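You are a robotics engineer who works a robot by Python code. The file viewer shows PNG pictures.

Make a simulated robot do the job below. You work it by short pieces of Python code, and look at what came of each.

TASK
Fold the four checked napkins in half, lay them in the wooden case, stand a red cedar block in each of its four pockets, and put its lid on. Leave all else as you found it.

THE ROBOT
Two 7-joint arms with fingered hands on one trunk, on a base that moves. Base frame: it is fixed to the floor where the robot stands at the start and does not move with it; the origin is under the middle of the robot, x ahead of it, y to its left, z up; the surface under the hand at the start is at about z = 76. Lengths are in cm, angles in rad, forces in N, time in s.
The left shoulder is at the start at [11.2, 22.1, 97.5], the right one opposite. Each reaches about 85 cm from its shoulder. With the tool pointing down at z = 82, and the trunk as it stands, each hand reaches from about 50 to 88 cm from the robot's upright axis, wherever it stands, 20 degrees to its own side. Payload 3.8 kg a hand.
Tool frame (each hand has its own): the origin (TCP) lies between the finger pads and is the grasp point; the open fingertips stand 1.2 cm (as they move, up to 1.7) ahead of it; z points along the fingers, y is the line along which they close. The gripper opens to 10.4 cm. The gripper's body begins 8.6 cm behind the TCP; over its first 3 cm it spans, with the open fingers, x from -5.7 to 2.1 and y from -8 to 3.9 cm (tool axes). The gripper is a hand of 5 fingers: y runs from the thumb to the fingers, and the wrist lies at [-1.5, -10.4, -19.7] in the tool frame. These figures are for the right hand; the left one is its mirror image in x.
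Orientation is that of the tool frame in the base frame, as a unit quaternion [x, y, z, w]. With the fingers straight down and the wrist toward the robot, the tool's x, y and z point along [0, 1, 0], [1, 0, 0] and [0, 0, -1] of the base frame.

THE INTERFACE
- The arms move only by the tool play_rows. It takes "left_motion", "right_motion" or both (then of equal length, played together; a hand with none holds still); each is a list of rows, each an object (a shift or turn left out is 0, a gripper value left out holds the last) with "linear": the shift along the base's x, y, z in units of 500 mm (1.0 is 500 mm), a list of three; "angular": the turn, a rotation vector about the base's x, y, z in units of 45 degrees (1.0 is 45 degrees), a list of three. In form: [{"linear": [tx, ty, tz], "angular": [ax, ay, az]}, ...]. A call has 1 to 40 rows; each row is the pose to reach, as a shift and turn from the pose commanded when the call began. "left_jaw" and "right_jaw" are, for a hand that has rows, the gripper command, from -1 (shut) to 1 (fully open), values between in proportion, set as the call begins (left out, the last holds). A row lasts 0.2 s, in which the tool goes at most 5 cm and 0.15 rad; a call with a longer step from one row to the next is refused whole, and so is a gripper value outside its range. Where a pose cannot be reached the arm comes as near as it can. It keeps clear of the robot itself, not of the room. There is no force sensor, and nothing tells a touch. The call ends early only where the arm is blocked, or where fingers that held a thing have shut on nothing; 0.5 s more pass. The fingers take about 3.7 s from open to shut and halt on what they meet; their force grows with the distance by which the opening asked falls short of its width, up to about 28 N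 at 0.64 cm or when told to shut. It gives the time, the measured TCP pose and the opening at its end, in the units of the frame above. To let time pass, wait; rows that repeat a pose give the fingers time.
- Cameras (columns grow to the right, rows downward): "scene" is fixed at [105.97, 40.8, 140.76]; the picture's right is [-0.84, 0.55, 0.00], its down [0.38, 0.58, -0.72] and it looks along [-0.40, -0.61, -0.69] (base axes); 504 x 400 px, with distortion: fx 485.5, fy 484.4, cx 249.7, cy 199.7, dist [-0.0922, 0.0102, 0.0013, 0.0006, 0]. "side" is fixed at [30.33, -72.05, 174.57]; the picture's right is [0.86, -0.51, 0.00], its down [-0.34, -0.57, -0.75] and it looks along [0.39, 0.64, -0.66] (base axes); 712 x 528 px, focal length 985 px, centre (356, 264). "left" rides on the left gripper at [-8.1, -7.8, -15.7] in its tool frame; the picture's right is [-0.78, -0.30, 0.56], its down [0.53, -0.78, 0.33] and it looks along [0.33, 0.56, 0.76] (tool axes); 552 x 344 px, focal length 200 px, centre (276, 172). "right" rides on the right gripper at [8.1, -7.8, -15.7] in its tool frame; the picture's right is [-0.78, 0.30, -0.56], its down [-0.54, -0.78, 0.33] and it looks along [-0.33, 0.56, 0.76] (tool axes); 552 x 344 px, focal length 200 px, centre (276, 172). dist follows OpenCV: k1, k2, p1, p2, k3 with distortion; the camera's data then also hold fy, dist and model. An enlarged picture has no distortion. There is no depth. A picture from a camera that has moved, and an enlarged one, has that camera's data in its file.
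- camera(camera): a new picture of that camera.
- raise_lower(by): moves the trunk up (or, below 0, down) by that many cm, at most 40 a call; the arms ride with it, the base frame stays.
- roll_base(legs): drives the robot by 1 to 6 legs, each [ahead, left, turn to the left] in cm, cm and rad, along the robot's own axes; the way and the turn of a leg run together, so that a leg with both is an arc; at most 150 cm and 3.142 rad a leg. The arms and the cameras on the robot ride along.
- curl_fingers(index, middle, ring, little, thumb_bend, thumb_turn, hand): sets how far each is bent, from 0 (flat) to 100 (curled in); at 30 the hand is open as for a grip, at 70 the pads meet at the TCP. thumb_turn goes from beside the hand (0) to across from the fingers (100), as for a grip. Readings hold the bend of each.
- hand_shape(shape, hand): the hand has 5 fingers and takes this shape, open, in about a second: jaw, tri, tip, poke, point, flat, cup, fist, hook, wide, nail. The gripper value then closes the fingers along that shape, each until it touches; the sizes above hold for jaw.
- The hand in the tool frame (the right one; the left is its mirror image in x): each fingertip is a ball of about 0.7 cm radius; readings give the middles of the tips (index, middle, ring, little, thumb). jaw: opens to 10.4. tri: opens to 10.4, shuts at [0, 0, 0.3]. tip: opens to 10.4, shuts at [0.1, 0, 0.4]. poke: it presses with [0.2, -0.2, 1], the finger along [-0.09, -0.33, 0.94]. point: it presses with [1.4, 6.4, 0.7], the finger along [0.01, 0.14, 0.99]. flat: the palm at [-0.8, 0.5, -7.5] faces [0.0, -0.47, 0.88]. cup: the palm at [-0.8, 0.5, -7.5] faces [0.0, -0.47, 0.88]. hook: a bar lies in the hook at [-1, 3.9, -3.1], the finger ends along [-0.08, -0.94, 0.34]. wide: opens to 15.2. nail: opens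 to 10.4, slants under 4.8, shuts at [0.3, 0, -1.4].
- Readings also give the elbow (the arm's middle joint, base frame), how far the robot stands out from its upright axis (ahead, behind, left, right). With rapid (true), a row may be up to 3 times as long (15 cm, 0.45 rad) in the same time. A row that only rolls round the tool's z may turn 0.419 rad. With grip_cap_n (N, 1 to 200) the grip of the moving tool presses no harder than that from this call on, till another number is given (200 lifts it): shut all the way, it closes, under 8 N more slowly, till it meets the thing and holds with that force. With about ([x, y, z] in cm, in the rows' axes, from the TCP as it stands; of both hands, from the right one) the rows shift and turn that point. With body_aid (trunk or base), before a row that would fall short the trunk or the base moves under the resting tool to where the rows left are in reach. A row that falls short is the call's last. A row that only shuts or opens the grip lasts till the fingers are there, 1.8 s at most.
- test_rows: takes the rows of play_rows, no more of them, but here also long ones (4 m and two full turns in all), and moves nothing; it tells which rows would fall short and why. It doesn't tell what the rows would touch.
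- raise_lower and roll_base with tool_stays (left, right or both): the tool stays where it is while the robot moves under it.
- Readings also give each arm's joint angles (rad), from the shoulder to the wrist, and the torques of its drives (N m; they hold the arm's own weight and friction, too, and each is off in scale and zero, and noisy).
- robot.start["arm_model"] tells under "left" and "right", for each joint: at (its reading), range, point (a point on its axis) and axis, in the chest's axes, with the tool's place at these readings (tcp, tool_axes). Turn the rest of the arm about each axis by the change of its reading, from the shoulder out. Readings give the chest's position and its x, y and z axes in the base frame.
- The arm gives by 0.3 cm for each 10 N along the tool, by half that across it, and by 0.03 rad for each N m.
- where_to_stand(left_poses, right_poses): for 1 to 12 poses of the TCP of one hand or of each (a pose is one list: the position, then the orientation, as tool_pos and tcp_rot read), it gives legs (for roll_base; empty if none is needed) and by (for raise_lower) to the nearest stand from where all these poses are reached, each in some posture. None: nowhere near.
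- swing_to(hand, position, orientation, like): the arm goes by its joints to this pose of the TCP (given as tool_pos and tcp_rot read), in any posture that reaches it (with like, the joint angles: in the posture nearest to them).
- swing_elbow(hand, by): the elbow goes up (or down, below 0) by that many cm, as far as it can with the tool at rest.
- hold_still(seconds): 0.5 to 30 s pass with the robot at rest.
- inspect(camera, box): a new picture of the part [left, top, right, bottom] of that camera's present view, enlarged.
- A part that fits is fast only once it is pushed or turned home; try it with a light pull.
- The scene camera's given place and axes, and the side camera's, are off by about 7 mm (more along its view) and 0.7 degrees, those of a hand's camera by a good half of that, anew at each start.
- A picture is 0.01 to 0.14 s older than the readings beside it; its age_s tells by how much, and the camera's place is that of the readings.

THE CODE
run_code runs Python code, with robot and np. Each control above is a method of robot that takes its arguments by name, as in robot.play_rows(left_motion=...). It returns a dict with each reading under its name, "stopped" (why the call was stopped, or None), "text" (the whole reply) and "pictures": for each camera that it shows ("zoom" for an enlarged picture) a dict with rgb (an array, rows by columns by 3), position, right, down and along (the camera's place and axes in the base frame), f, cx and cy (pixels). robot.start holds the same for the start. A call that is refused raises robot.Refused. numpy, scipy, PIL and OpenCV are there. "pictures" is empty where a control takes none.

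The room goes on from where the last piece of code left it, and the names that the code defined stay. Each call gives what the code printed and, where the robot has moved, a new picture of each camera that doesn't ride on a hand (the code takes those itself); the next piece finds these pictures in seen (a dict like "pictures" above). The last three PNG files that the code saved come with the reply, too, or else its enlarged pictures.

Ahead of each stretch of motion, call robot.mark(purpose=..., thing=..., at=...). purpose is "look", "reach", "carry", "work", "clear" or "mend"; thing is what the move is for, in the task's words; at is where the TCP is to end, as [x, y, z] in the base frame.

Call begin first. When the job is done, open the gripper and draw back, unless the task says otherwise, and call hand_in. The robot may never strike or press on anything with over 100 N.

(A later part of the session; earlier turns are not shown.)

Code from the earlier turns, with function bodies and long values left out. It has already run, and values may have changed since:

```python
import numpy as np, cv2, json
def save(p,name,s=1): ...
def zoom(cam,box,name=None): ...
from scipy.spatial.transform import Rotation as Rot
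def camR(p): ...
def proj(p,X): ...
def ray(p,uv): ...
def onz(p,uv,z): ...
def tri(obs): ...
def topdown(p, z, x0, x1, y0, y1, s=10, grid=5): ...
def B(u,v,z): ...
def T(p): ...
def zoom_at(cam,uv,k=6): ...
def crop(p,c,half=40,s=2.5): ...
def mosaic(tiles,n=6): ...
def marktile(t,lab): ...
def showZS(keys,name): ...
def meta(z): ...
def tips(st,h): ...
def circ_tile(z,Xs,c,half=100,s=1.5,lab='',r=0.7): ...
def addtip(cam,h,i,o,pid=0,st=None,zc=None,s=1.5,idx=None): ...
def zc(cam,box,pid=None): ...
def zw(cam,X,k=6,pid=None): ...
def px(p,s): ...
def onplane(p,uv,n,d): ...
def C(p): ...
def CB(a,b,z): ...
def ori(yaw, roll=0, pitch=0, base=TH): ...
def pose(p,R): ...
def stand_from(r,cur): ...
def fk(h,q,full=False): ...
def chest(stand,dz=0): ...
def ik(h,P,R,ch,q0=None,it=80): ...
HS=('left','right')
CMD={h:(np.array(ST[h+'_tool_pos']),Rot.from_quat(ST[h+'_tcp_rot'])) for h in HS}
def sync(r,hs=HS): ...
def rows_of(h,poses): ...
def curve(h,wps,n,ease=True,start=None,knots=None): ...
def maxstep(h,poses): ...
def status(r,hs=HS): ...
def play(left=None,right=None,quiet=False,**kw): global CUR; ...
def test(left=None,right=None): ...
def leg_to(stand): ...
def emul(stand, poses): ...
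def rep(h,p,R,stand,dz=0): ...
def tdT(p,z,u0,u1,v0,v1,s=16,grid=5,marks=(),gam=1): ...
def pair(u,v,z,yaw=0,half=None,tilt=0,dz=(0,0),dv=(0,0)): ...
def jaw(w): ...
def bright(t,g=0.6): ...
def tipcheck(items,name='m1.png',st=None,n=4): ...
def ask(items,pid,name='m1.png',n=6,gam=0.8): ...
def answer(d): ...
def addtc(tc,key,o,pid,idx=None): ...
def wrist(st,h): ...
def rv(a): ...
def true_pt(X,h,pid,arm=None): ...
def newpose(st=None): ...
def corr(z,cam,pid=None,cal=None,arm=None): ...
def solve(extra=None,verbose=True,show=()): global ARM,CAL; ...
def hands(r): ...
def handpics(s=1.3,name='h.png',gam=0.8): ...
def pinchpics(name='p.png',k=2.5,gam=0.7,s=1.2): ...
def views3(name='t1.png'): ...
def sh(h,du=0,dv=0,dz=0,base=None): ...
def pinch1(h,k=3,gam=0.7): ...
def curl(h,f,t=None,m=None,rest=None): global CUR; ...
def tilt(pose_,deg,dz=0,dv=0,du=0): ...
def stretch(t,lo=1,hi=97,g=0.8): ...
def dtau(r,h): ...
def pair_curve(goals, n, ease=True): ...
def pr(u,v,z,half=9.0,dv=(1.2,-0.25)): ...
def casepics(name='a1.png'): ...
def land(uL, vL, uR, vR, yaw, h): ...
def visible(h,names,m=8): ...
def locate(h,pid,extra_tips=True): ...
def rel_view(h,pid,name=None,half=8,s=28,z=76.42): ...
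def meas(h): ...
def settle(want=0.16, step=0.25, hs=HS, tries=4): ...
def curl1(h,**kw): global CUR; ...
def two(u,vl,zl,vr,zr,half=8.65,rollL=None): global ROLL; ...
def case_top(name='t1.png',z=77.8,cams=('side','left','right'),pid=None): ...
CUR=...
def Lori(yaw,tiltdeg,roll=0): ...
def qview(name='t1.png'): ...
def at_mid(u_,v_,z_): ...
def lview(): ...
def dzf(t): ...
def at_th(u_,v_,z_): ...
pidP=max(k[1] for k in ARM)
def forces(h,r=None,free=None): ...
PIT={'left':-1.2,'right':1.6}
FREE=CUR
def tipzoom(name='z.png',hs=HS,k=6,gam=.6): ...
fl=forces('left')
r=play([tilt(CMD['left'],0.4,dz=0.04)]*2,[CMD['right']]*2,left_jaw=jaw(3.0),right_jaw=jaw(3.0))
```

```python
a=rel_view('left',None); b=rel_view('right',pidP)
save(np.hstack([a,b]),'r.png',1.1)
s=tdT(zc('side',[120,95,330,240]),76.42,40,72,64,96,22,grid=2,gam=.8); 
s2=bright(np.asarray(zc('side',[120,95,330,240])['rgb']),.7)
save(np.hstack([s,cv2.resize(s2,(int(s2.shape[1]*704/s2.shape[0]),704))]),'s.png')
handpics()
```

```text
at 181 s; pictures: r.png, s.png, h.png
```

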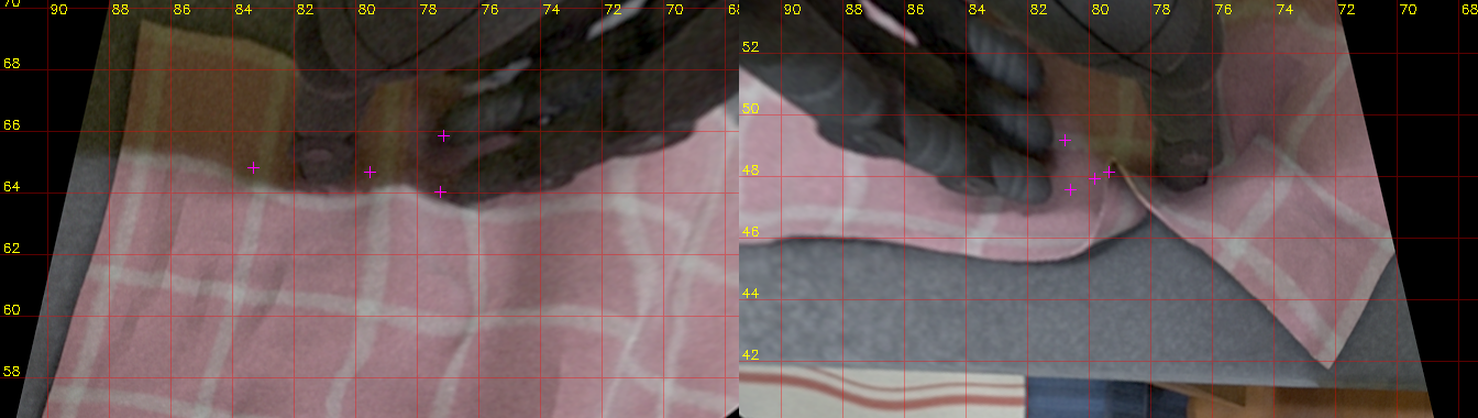

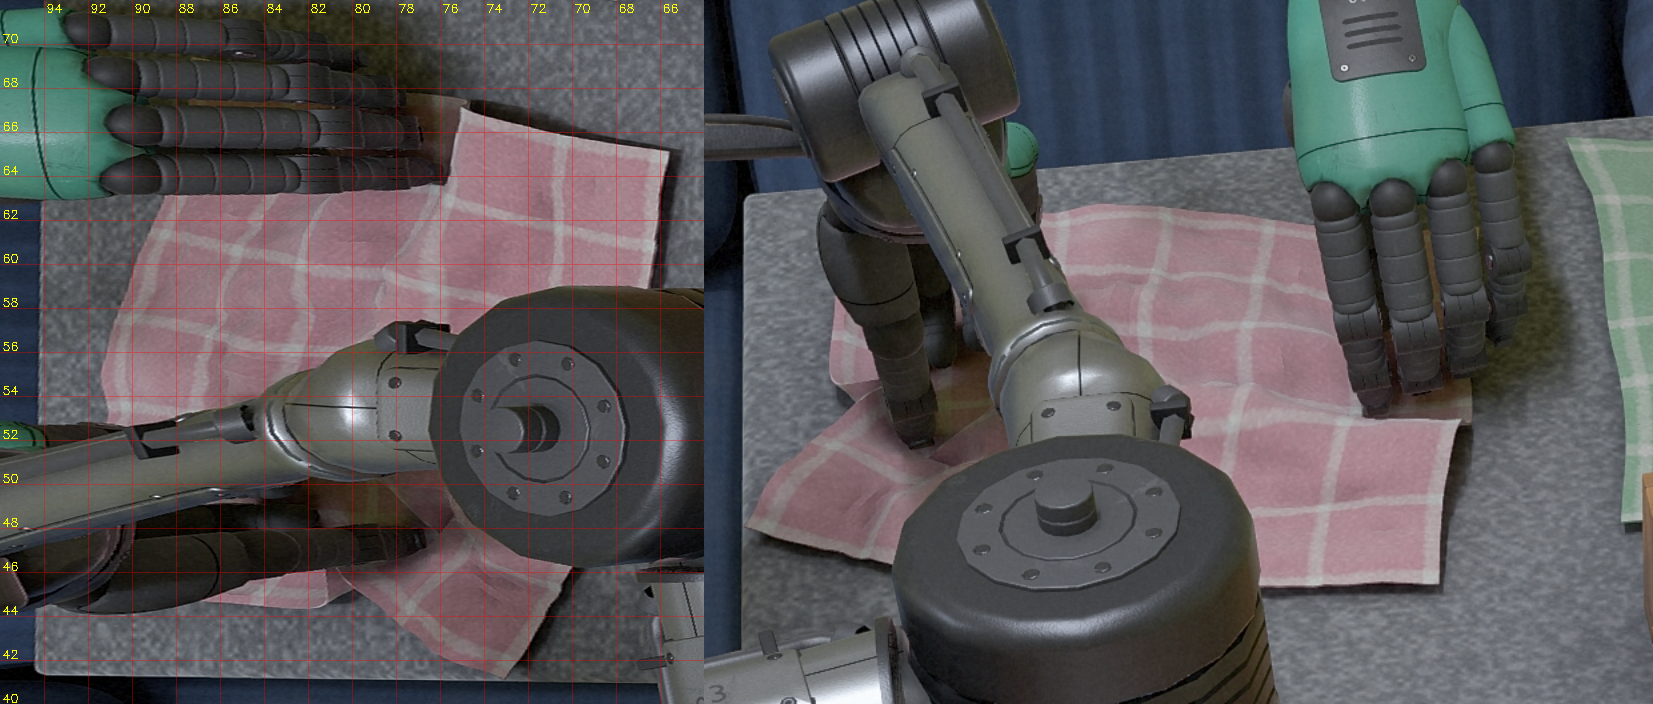

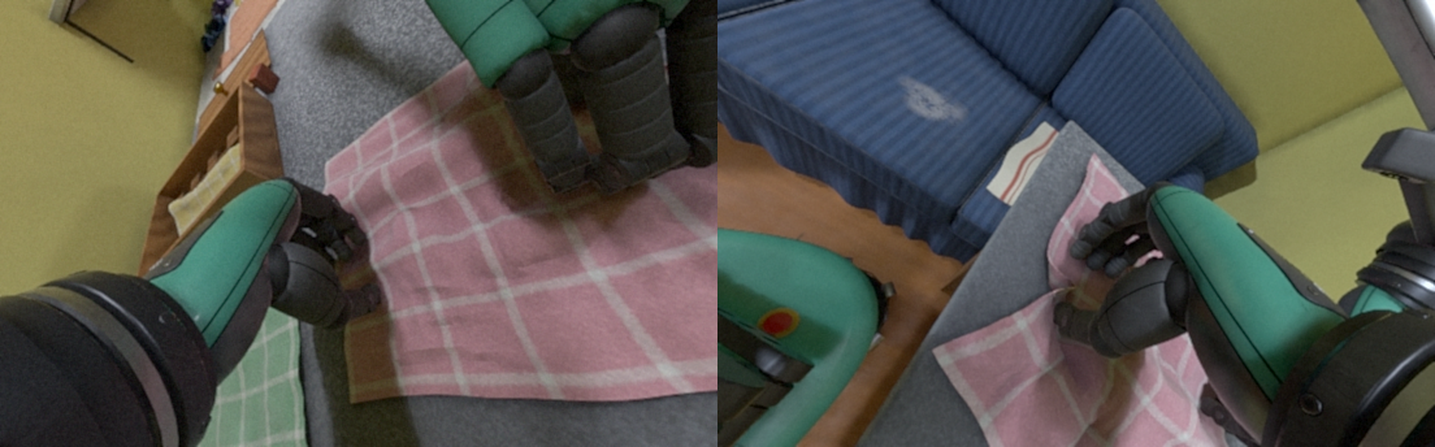

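```python
def refresh():
    global CUR
    r=robot.camera(camera='left')
    if 'left_fingertips' in r: CUR=r
    else: print(r.keys())
    return r
r=refresh(); status(CUR); hands(CUR)
for h in HS: forces(h); print(np.round(T(tips(CUR,h)),2).tolist())
pinchpics(k=2.2,s=1.4)
```

```text
dict_keys(['stopped', 'text', 'taken', 'pictures'])
t 179.5 stopped None base [15.1 56.1] -6.8 chest z 98.93
left at [64.68 79.55 77.58] off [-0.02  0.15  0.2 ] [ 0.4  0.  -0.1] w 4.74 q [1.466, 1.559, -1.105, 2.0, 2.129, -1.185, -1.155] elb [ 35. 105.  97.]
right at [48.12 79.39 77.1 ] off [0.02 0.04 0.05] [ 0.1 -0.1 -0.2] w 2.32 q [1.97, -0.119, -1.616, 1.759, 1.431, -0.862, 0.257] elb [53. 36. 98.]
left [[-0.64, 2.28, 0.36], [1.16, 2.42, 0.39], [2.62, 2.42, -0.05], [4.22, 2.65, -1.23], [0.14, -3.78, 0.29]] [57.0, 56.0, 57.0, 57.0, 46.0, 100.0] [5.61, 3.47, 4.4, 1.79, 0.96, 0.73, -0.14]
right [[0.56, 1.22, 0.06], [-1.05, 1.4, 0.05], [-2.71, 2.18, -0.05], [-4.15, 2.37, -1.19], [0.19, 0.46, -0.57]] [70.0, 67.0, 59.0, 59.0, 86.0, 100.0] [10.66, 0.77, 8.9, 0.07, -0.23, 0.85, -0.04]
   left thumb/fingers N [ 17.2 -10.5] dt [-2.   -1.44 -2.28  0.45  0.13  0.07 -0.05] res [ 0.26 -0.82 -0.04  0.46 -0.01 -0.01 -0.05] off z 0.2 tips z [77.23 77.32 77.22]
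[[64.06, 77.26, 77.23], [65.86, 77.12, 77.32], [67.28, 77.13, 77.86], [68.8, 76.93, 79.16], [64.84, 83.32, 77.22]]
   right thumb/fingers N [-7.5  7.1] dt [-0.08 -0.09  0.24 -0.04  0.02 -0.03  0.02] res [-0.13 -0.09  0.11 -0.04 -0.02 -0.02 -0.  ] off z 0.05 tips z [77.07 77.09 77.68]
[[47.57, 80.61, 77.07], [49.18, 80.79, 77.09], [50.84, 81.56, 77.21], [52.28, 81.71, 78.35], [47.94, 79.84, 77.68]]
at 181 s; pictures: p.png
```

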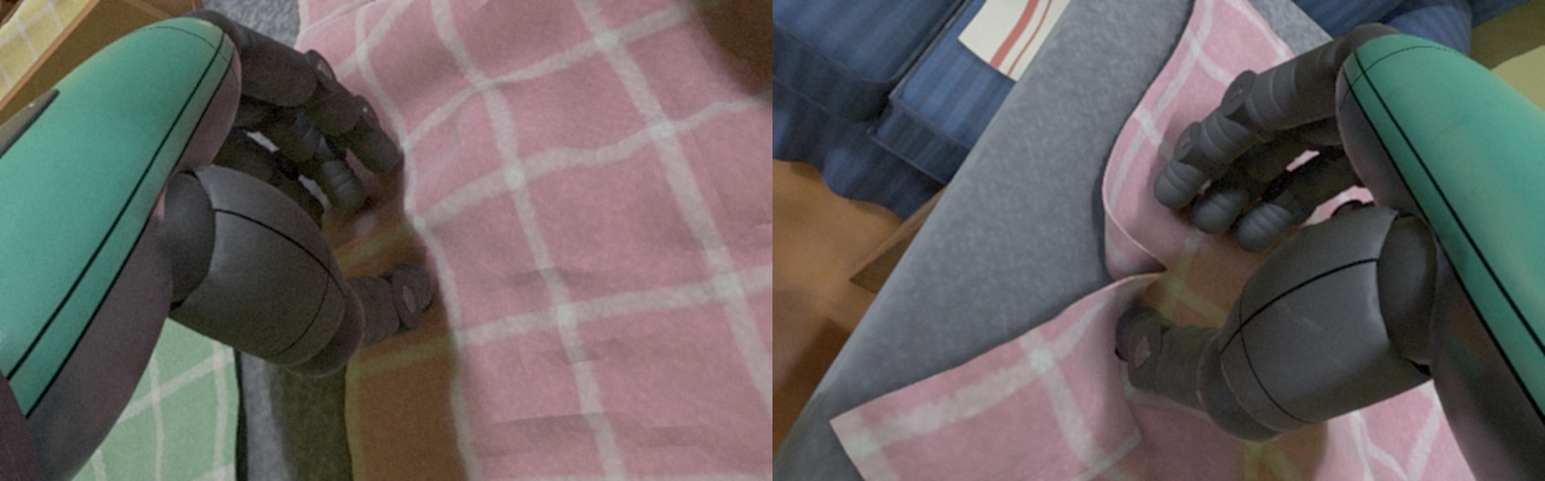

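```python
r=curl('right',73,74,m=70,rest=66); status(r); hands(r)
for h in HS: forces(h); print(np.round(T(tips(CUR,h)),2).tolist())
pinchpics(k=2.2,s=1.4)
a=rel_view('left',None,half=10,s=26); save(a,'r.png',1.3)
```

```text
curl right 73 t 182.1 None off [-0.    0.08  0.18] w 0.0 [[0.66, 0.62, 0.32], [-1.04, 0.81, 0.34], [-2.74, 1.28, -0.04], [-4.19, 1.5, -1.14], [0.11, -0.32, 0.14]] [71.0, 69.0, 66.0, 66.0, 72.0, 100.0] [10.5, 0.98, 7.15, -0.12, -0.05, 0.13, -0.08]
t 182.1 stopped None base [15.1 56.1] -6.8 chest z 98.9
left at [64.64 79.32 77.62] off [-0.06 -0.08  0.24] [-0.  -0.  -0.2] w 3.15 q [1.464, 1.559, -1.105, 2.002, 2.136, -1.182, -1.157] elb [ 35. 105.  97.]
right at [48.1  79.43 77.23] off [-0.    0.08  0.18] [ 0.3 -0.1 -0.1] w 0.0 q [1.97, -0.12, -1.613, 1.759, 1.431, -0.862, 0.257] elb [53. 36. 98.]
left [[-0.61, 2.15, 0.41], [1.14, 2.22, 0.43], [2.67, 2.3, 0.03], [4.31, 2.52, -1.18], [-0.02, -2.49, 0.29]] [58.0, 58.0, 59.0, 58.0, 58.0, 100.0] [5.57, 5.84, 4.14, 0.42, -0.15, 0.27, -0.23]
right [[0.66, 0.62, 0.32], [-1.04, 0.81, 0.34], [-2.74, 1.28, -0.04], [-4.19, 1.5, -1.14], [0.11, -0.32, 0.14]] [71.0, 69.0, 66.0, 66.0, 72.0, 100.0] [10.5, 0.98, 7.15, -0.12, -0.05, 0.13, -0.08]
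   left thumb/fingers N [-6.  12.3] dt [-2.04  0.93 -2.54 -0.92 -0.98 -0.39 -0.14] res [ 0.27  0.94 -0.23 -0.89 -0.05  0.12 -0.1 ] off z 0.24 tips z [77.23 77.34 77.26]
[[64.06, 77.16, 77.23], [65.8, 77.09, 77.34], [67.3, 77.02, 77.85], [68.85, 76.83, 79.18], [64.65, 81.8, 77.26]]
   right thumb/fingers N [-44.3  46.7] dt [-0.24  0.12 -1.51 -0.23  0.2  -0.75 -0.02] res [ 0.3   0.17  0.1  -0.28 -0.04 -0.05 -0.08] off z 0.18 tips z [76.93 76.91 77.08]
[[47.44, 80.06, 76.93], [49.14, 80.25, 76.91], [50.84, 80.71, 77.31], [52.29, 80.89, 78.42], [47.99, 79.12, 77.08]]
at 182 s; pictures: scene, side, p.png, r.png
```

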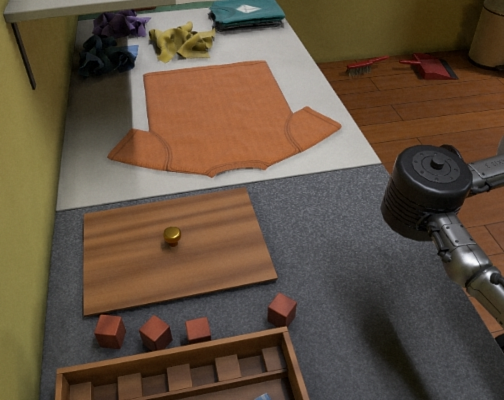

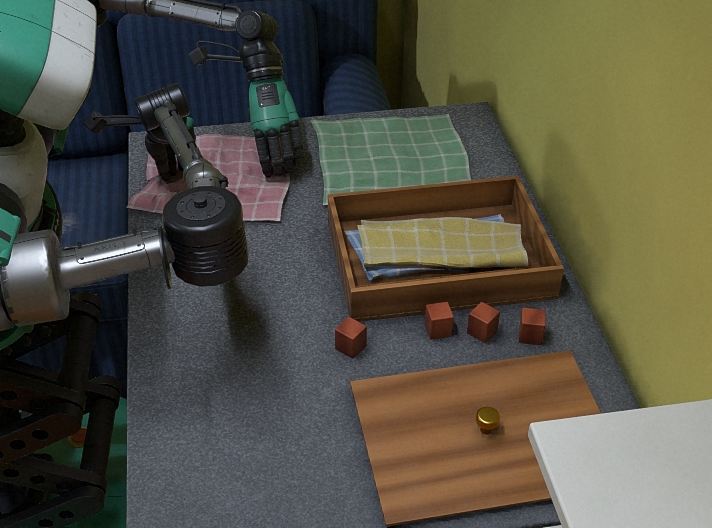

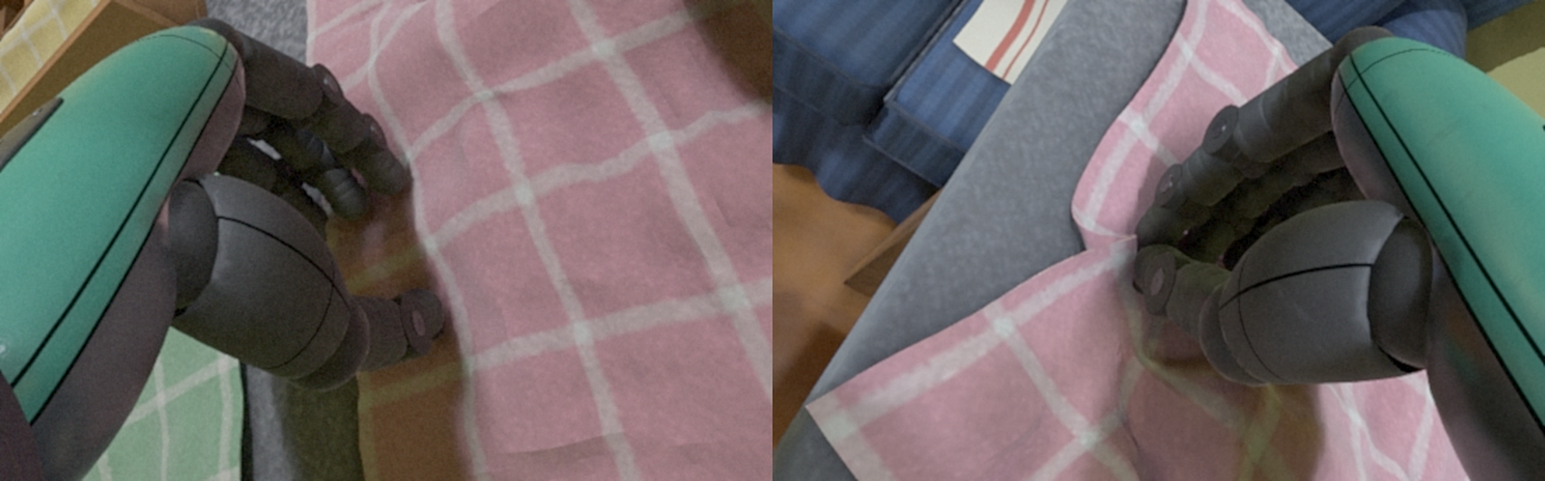

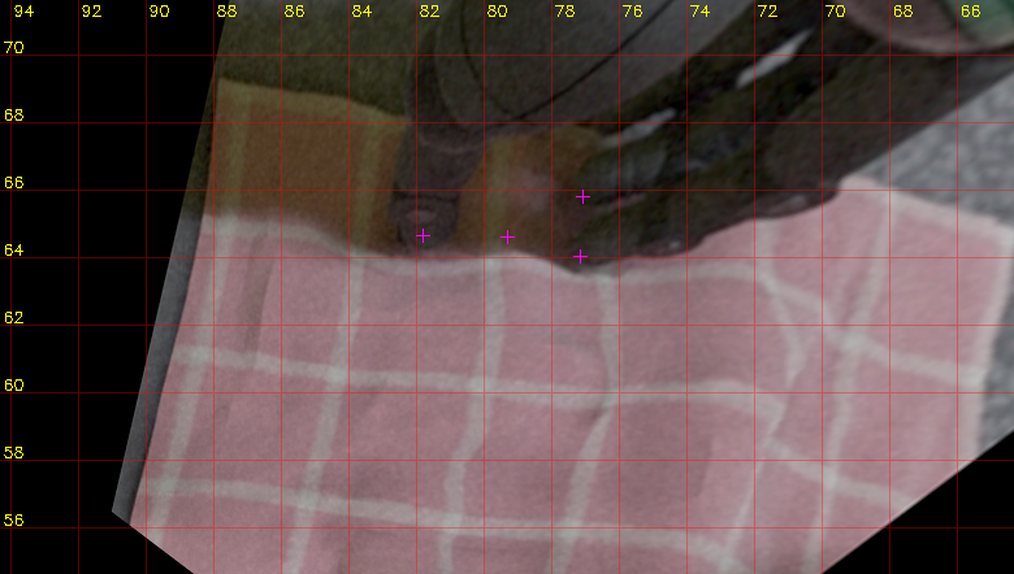

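```python
PIT['left']=-1.2
gl=pair(56.4,0,0,0,half=8.3)['left'][1]
goal=(B(64.4,76.3,79.0),gl)
robot.mark(purpose='mend',thing='pink napkin',at=list(goal[0]))
r=play([sh('left',dz=1.0),sh('left',dz=1.6)],None,quiet=True)
r=play(curve('left',[goal],6),None,left_jaw=jaw(8.6))
hands(r); print(np.round(T(tips(CUR,'left')),2).tolist())
a=rel_view('left',None,half=10,s=26); save(a,'r.png',1.3); pinchpics(k=2.0)
```

```text
t 184.7 stopped None base [15.1 56.1] -6.8 chest z 98.91
left at [64.3  76.29 78.92] off [-0.1  -0.01 -0.08] [-0.1  0.  -0.1] w 8.67 q [1.48, 1.506, -1.068, 2.056, 2.084, -1.182, -1.03] elb [ 37. 105.  97.]
right at [48.12 79.45 77.22] off [0.02 0.1  0.17] [ 0.2  0.  -0.1] w 0.0 q [1.972, -0.12, -1.613, 1.759, 1.433, -0.864, 0.257] elb [53. 36. 98.]
left [[-0.6, 5.11, 0.48], [1.13, 4.84, 0.42], [2.64, 5.02, 0.06], [4.28, 5.04, -1.58], [0.04, -5.06, 0.31]] [37.0, 37.0, 37.0, 37.0, 37.0, 98.0] [7.83, 5.18, 6.66, 1.28, 0.8, 0.74, -0.1]
right [[0.66, 0.62, 0.32], [-1.04, 0.81, 0.34], [-2.74, 1.28, -0.04], [-4.19, 1.5, -1.14], [0.11, -0.32, 0.14]] [71.0, 69.0, 66.0, 66.0, 72.0, 100.0] [10.54, 1.07, 7.01, -0.5, -0.24, 0.14, -0.12]
[[63.73, 71.17, 78.51], [65.45, 71.44, 78.69], [66.94, 71.27, 79.15], [68.46, 71.29, 80.9], [64.37, 81.34, 78.5]]
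at 185 s; pictures: scene, side, r.png, p.png
```

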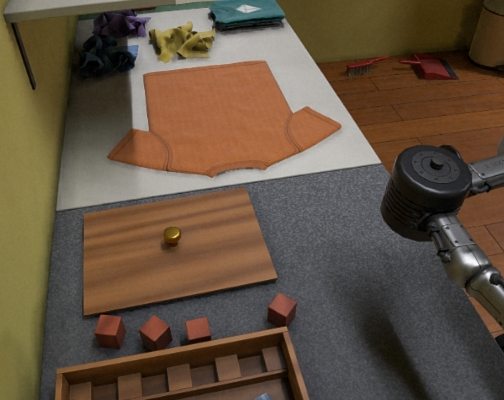

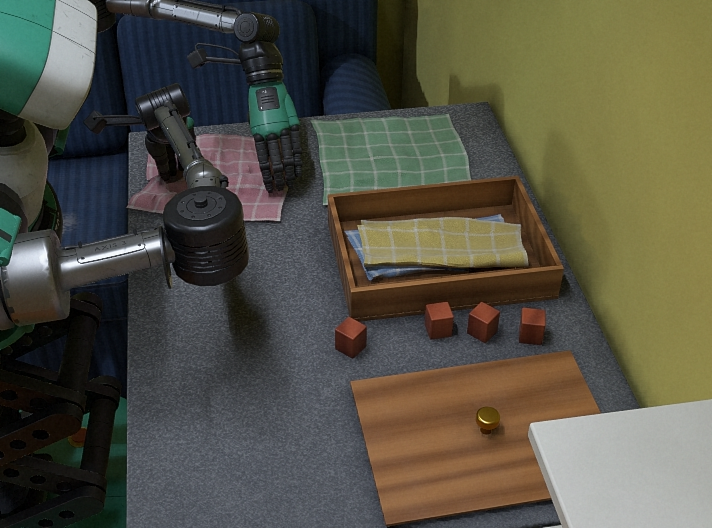

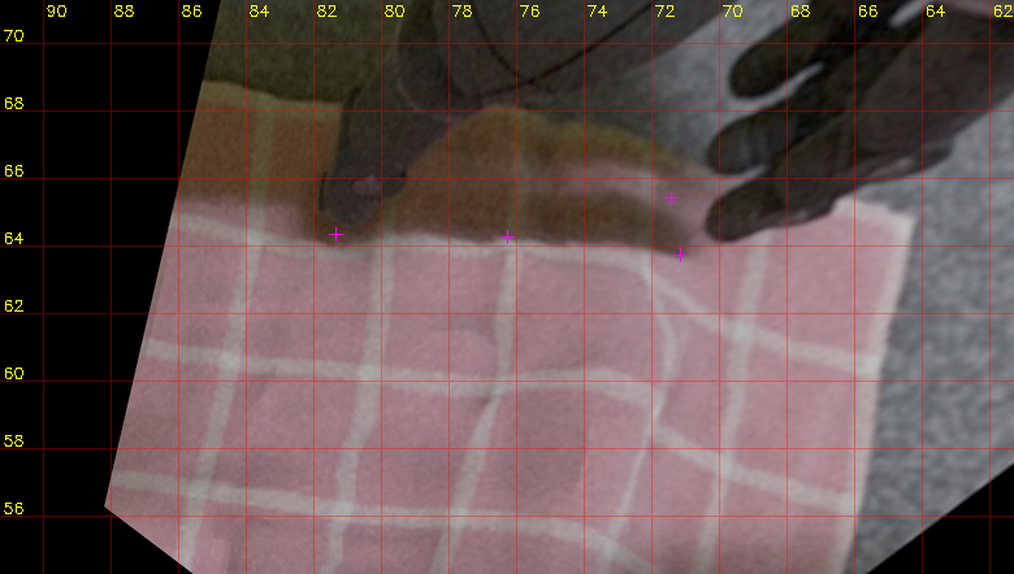

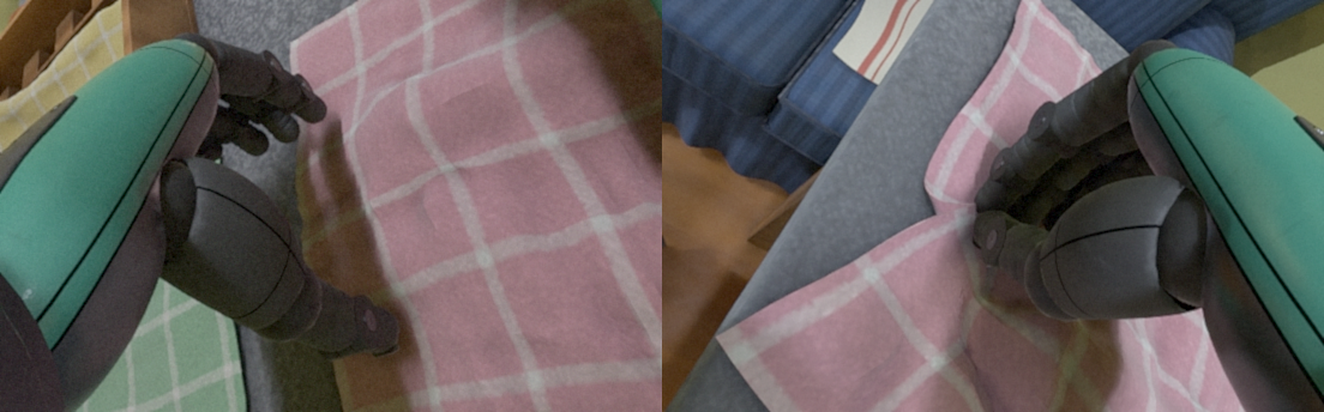

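```python
FREE=dict(FREE); FREE['left_joint torques']=CUR['left_joint torques']
gl2=Rot.from_euler('z',np.radians(-3))*gl
goal=(B(64.2,76.6,77.33),gl2)
r=play(curve('left',[goal],4),None); forces('left'); hands(r); tipzoom(hs=('left',))
```

```text
t 186.0 stopped None base [15.1 56.1] -6.8 chest z 98.93
left at [64.1  76.57 77.44] off [-0.1  -0.03  0.11] [ 0.   0.  -0.1] w 8.67 q [1.452, 1.501, -1.082, 2.04, 2.089, -1.183, -1.107] elb [ 37. 105.  97.]
right at [48.12 79.44 77.22] off [0.02 0.09 0.17] [ 0.3 -0.1 -0.1] w 0.0 q [1.97, -0.12, -1.613, 1.759, 1.433, -0.862, 0.257] elb [53. 36. 98.]
   left thumb/fingers N [-1.2  4.1] dt [-0.52 -0.02 -1.31 -0.21 -0.48 -0.27 -0.06] res [ 0.51 -0.09 -0.28 -0.18 -0.01  0.01 -0.03] off z 0.11 tips z [77.02 77.2  77.03]
left [[-0.6, 5.11, 0.48], [1.13, 4.84, 0.42], [2.64, 5.02, 0.06], [4.28, 5.04, -1.58], [0.04, -5.06, 0.31]] [37.0, 37.0, 37.0, 37.0, 37.0, 98.0] [7.31, 5.16, 5.35, 1.07, 0.32, 0.47, -0.16]
right [[0.66, 0.62, 0.32], [-1.04, 0.81, 0.34], [-2.74, 1.28, -0.04], [-4.19, 1.5, -1.14], [0.11, -0.32, 0.14]] [71.0, 69.0, 66.0, 66.0, 72.0, 100.0] [10.52, 0.8, 7.01, -0.25, -0.15, 0.05, -0.1]
at 186 s; pictures: scene, side, z.png
```

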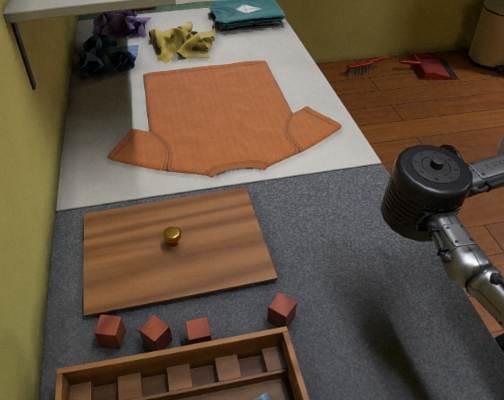

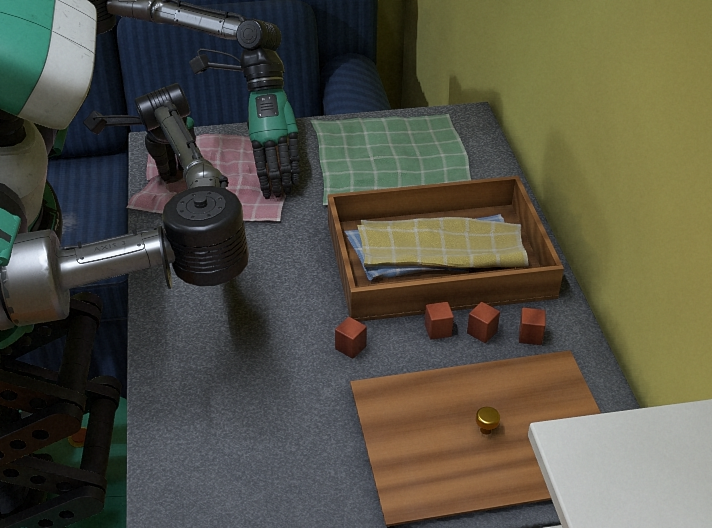

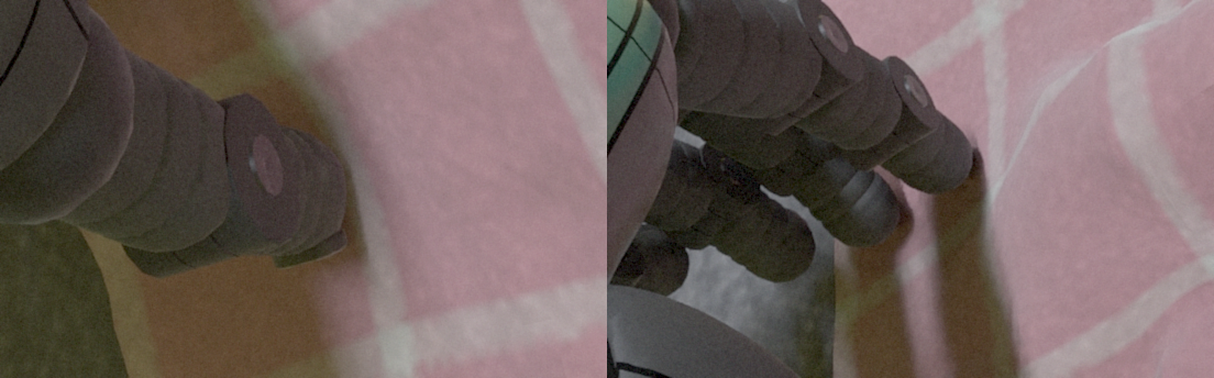

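```python
r=play([CMD['left']]*2,None,left_jaw=jaw(6.0)); forces('left'); hands(r); print(np.round(T(tips(CUR,'left')),2).tolist())
a=rel_view('left',None,half=10,s=26); save(a,'r.png',1.3); pinchpics(k=2.0)
```

```text
t 187.3 stopped None base [15.1 56.1] -6.8 chest z 98.91
left at [64.17 76.63 77.31] off [-0.03  0.03 -0.02] [-0.1 -0.1 -0.1] w 2.85 q [1.449, 1.503, -1.084, 2.04, 2.091, -1.178, -1.112] elb [ 37. 105.  96.]
right at [48.12 79.43 77.22] off [0.02 0.08 0.17] [ 0.2 -0.1 -0.1] w 0.0 q [1.972, -0.119, -1.613, 1.761, 1.433, -0.864, 0.257] elb [53. 36. 98.]
   left thumb/fingers N [-14.5  14.8] dt [ 0.02  0.33 -0.65  0.02 -0.05 -0.5   0.  ] res [ 0.21  0.17 -0.44  0.03  0.24 -0.26 -0.02] off z -0.02 tips z [77.05 77.25 77.47]
left [[-0.6, 1.52, 0.25], [1.13, 1.98, 0.18], [2.66, 2.17, 0.09], [4.3, 2.3, -1.22], [-0.18, -0.7, -0.19]] [67.0, 61.0, 59.0, 59.0, 63.0, 100.0] [7.85, 5.51, 6.01, 1.3, 0.75, 0.24, -0.1]
right [[0.61, 0.48, 0.31], [-1.04, 0.81, 0.34], [-2.74, 1.28, -0.04], [-4.19, 1.5, -1.14], [0.11, -0.32, 0.14]] [71.0, 69.0, 66.0, 66.0, 72.0, 100.0] [10.31, 0.88, 6.91, -0.54, -0.26, 0.27, -0.13]
[[63.5, 75.14, 77.05], [65.2, 74.59, 77.25], [66.7, 74.33, 77.46], [68.24, 74.14, 78.89], [64.01, 77.35, 77.47]]
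at 188 s; pictures: scene, side, r.png, p.png
```

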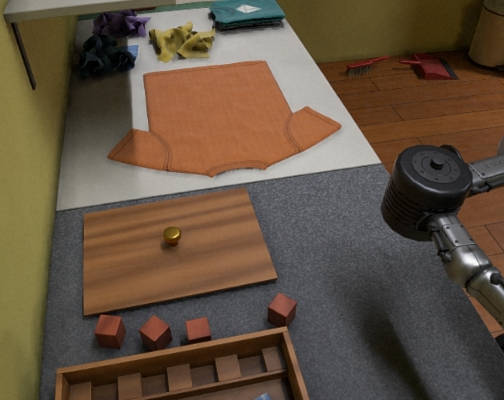

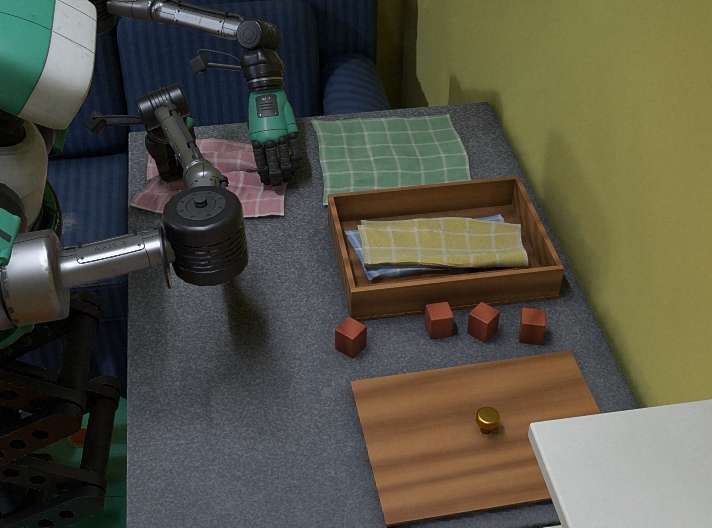

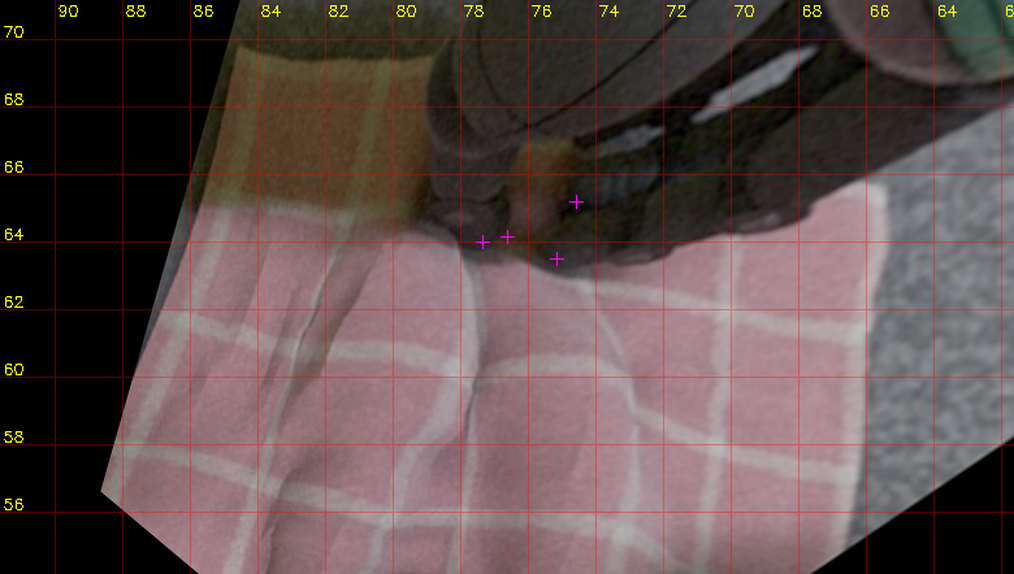

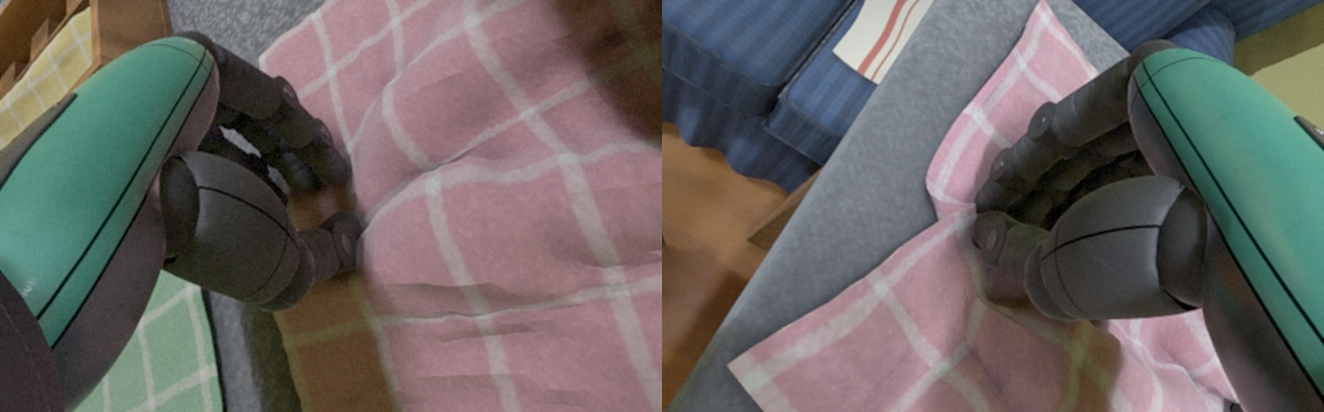

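```python
a=rel_view('left',None,half=10,s=26); save(a,'r.png',1.3); 
s2=bright(np.asarray(zc('side',[120,95,330,240])['rgb']),.7)
p1=pinch1('left',3,.6); save(np.hstack([s2,cv2.resize(p1,(int(p1.shape[1]*s2.shape[0]/p1.shape[0]),s2.shape[0]))]),'s.png',1.1)
```

```text
at 188 s; pictures: r.png, s.png
```

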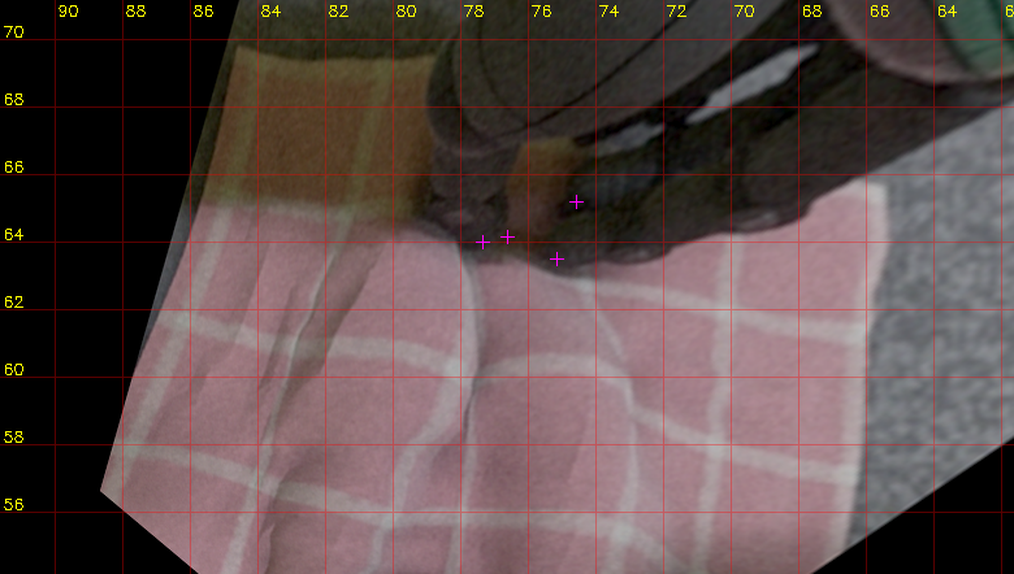

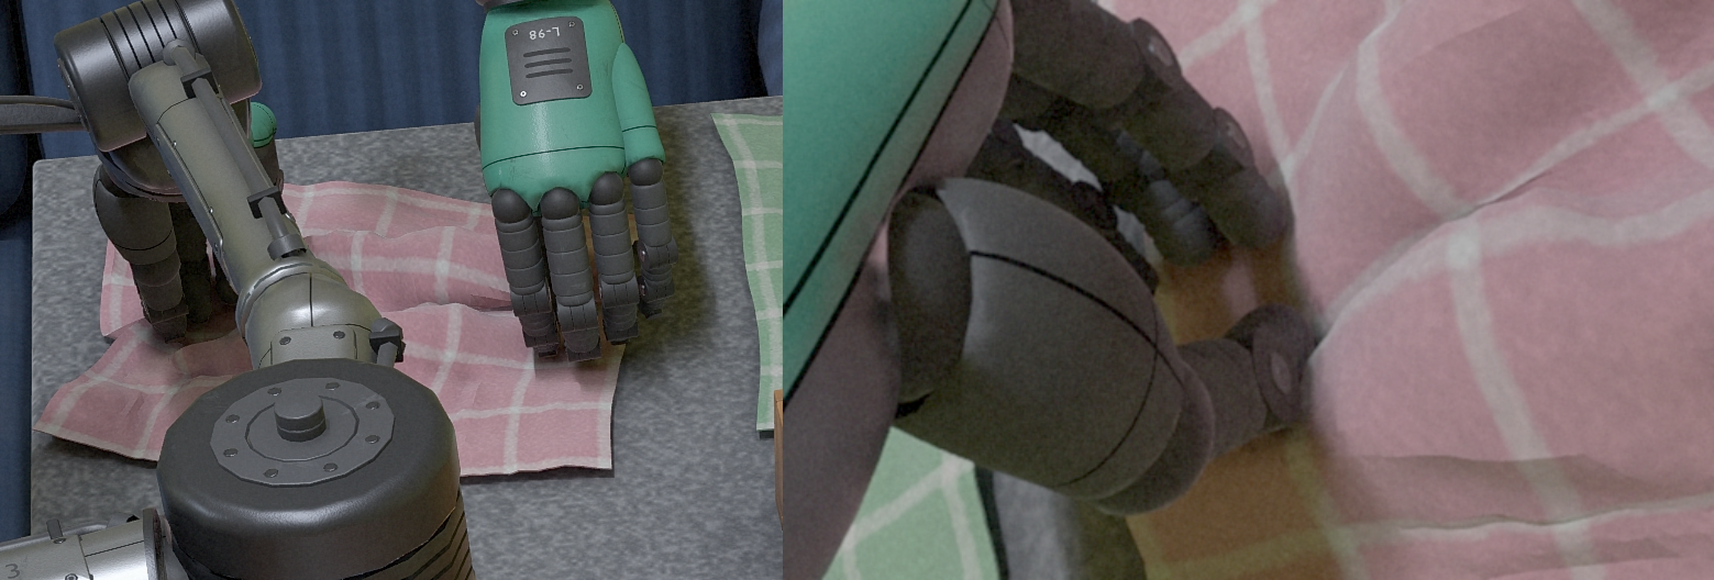

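```python
r=curl('left',37,37); forces('left'); print(np.round(T(tips(CUR,'left')),2).tolist())
def lv(name='r.png'):
    a=rel_view('left',None,half=10,s=22); p1=pinch1('left',2.2,.6)
    save(np.hstack([a,cv2.resize(p1,(int(p1.shape[1]*a.shape[0]/p1.shape[0]),a.shape[0]))]),name,1.2)
lv()
s2=bright(np.asarray(zc('side',[120,95,330,240])['rgb']),.7); save(s2,'s.png',1.2)
```

```text
curl left 37 t 188.9 None off [-0.06  0.09  0.06] w 8.97 [[-0.72, 5.42, 0.29], [1.17, 5.05, 0.43], [2.68, 4.97, -0.09], [4.15, 4.39, -1.37], [0.49, -4.99, 0.26]] [35.0, 37.0, 37.0, 45.0, 37.0, 100.0] [7.51, 3.88, 5.41, 1.63, 0.8, 0.6, -0.09]
   left thumb/fingers N [ 4.  -1.2] dt [-0.32 -1.3  -1.25  0.35  0.   -0.14  0.01] res [ 0.7  -1.12 -0.26  0.38  0.03 -0.1   0.  ] off z 0.06 tips z [77.16 77.15 77.07]
[[63.16, 71.31, 77.16], [65.07, 71.58, 77.15], [66.54, 71.59, 77.77], [67.94, 72.13, 79.14], [64.9, 81.64, 77.07]]
at 189 s; pictures: scene, side, r.png, s.png
```

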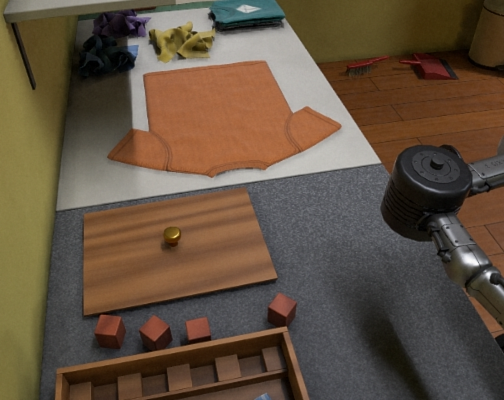

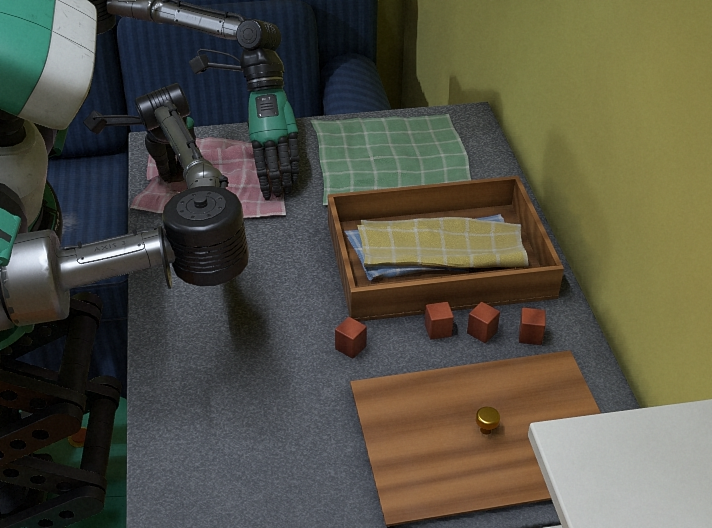

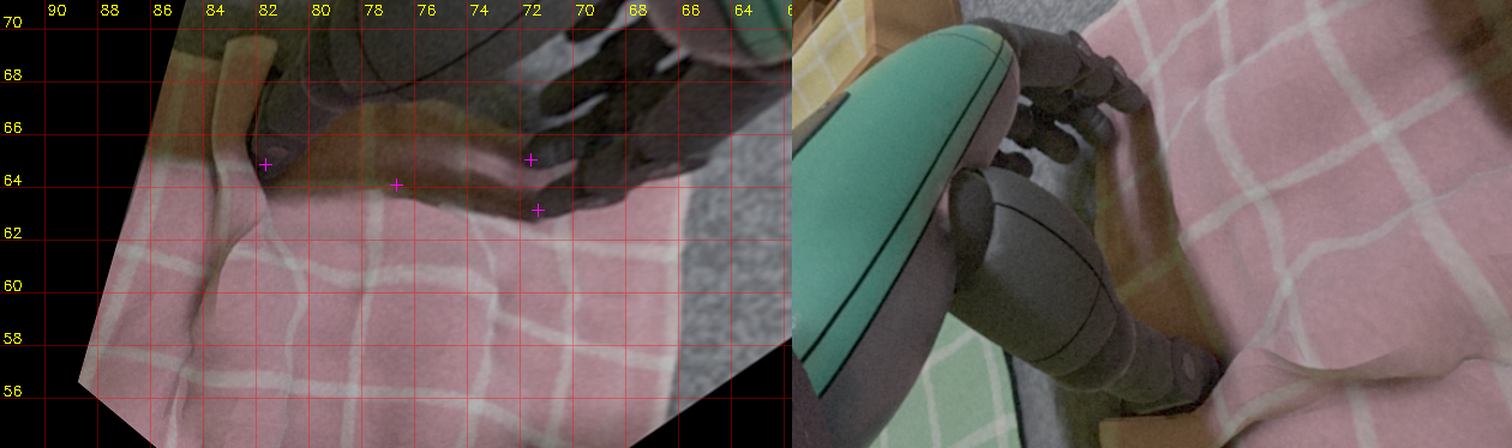

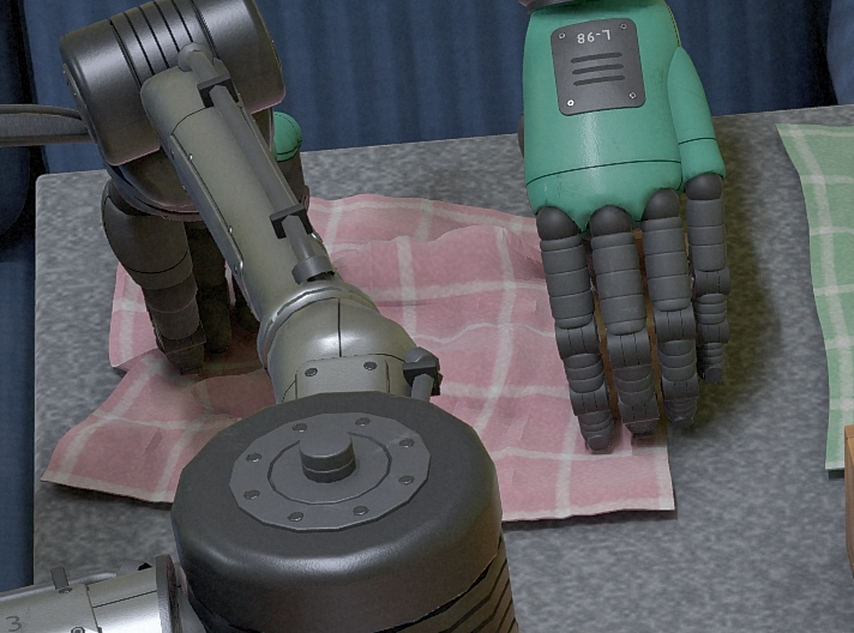

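```python
b=robot.camera(camera='left')['pictures']['left']
z1=bright(np.asarray(zoom_at('left',proj(b,B(52,79,77.5)),2.0)['rgb']),.55)
b=robot.camera(camera='right')['pictures']['right']
z2=bright(np.asarray(zoom_at('right',proj(b,B(49,78,77.0)),2.5)['rgb']),.55)
save(np.hstack([z1,z2]),'r.png',1.5)
z3=bright(np.asarray(zc('side',[125,140,225,215])['rgb']),.55); save(z3,'s.png',1.2)
```

```text
at 189 s; pictures: r.png, s.png
```

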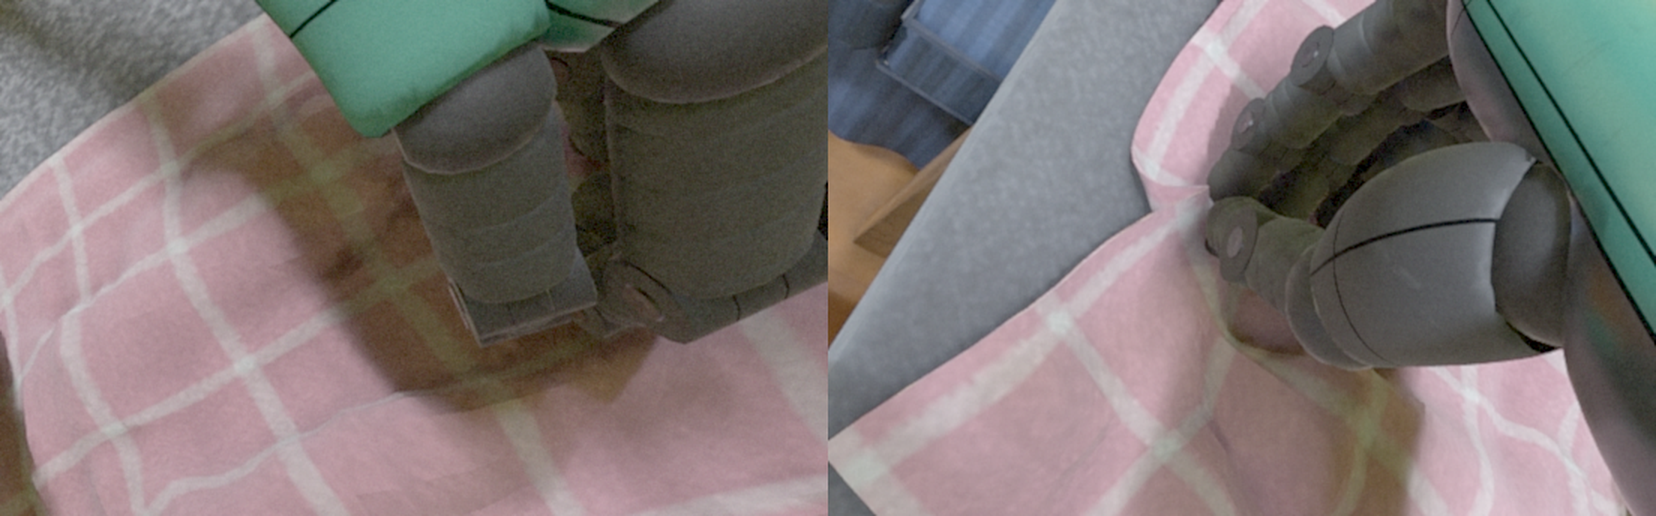

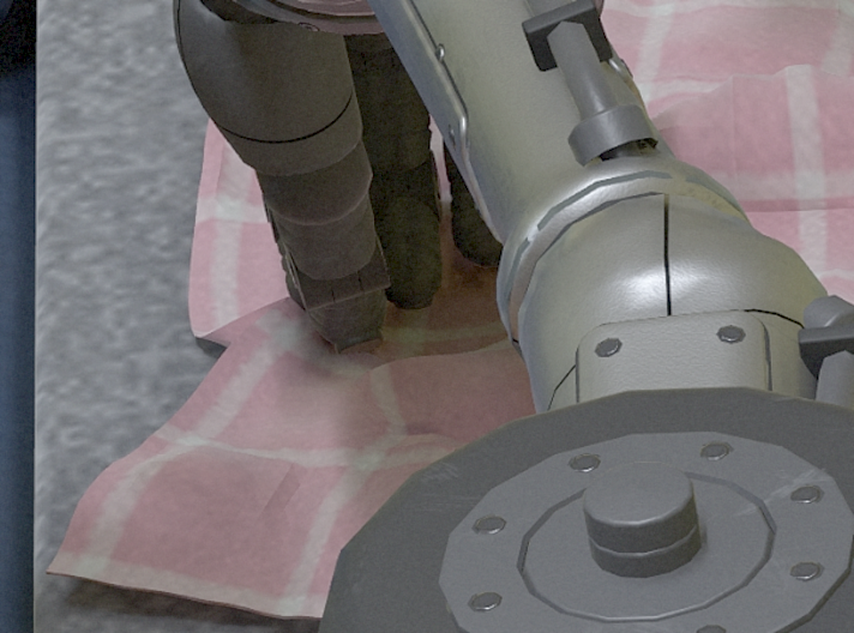

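```python
robot.mark(purpose='mend',thing='pink napkin',at=list(sh('right',dz=4)[0]))
r=play(None,curve('right',[sh('right',du=0.4,dz=4)],4)); hands(r)
def look2():
    b=robot.camera(camera='left')['pictures']['left']
    z1=bright(np.asarray(zoom_at('left',proj(b,B(56,78,77.5)),1.5)['rgb']),.55)
    b=robot.camera(camera='right')['pictures']['right']
    z2=bright(np.asarray(zoom_at('right',proj(b,B(49,78,77.0)),1.8)['rgb']),.55)
    save(np.hstack([z1,z2]),'r.png',1.5)
    z3=bright(np.asarray(zc('side',[120,110,310,235])['rgb']),.55); save(z3,'s.png',1.4)
look2()
```

```text
t 190.3 stopped None base [15.1 56.1] -6.8 chest z 98.91
left at [64.13 76.63 77.36] off [-0.07  0.03  0.03] [ 0.1 -0.1 -0.1] w 8.65 q [1.452, 1.503, -1.082, 2.042, 2.087, -1.182, -1.108] elb [ 37. 105.  97.]
right at [48.51 79.39 81.15] off [0.01 0.04 0.1 ] [ 0.2  0.  -0.1] w 0.0 q [2.009, -0.115, -1.527, 1.745, 1.506, -0.934, 0.225] elb [ 53.  36. 100.]
left [[-0.55, 5.02, 0.38], [1.17, 5.05, 0.43], [2.68, 4.97, -0.09], [4.34, 5.0, -1.51], [0.48, -5.11, 0.17]] [37.0, 37.0, 37.0, 38.0, 38.0, 100.0] [7.06, 5.18, 5.73, 0.95, 0.69, 0.61, -0.18]
right [[0.61, 0.48, 0.31], [-1.11, 0.72, 0.41], [-2.74, 1.28, -0.04], [-4.19, 1.5, -1.14], [0.12, -0.53, 0.25]] [71.0, 70.0, 66.0, 66.0, 72.0, 100.0] [10.69, 0.33, 8.76, -0.76, -0.18, 0.83, -0.11]
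at 190 s; pictures: scene, side, r.png, s.png
```

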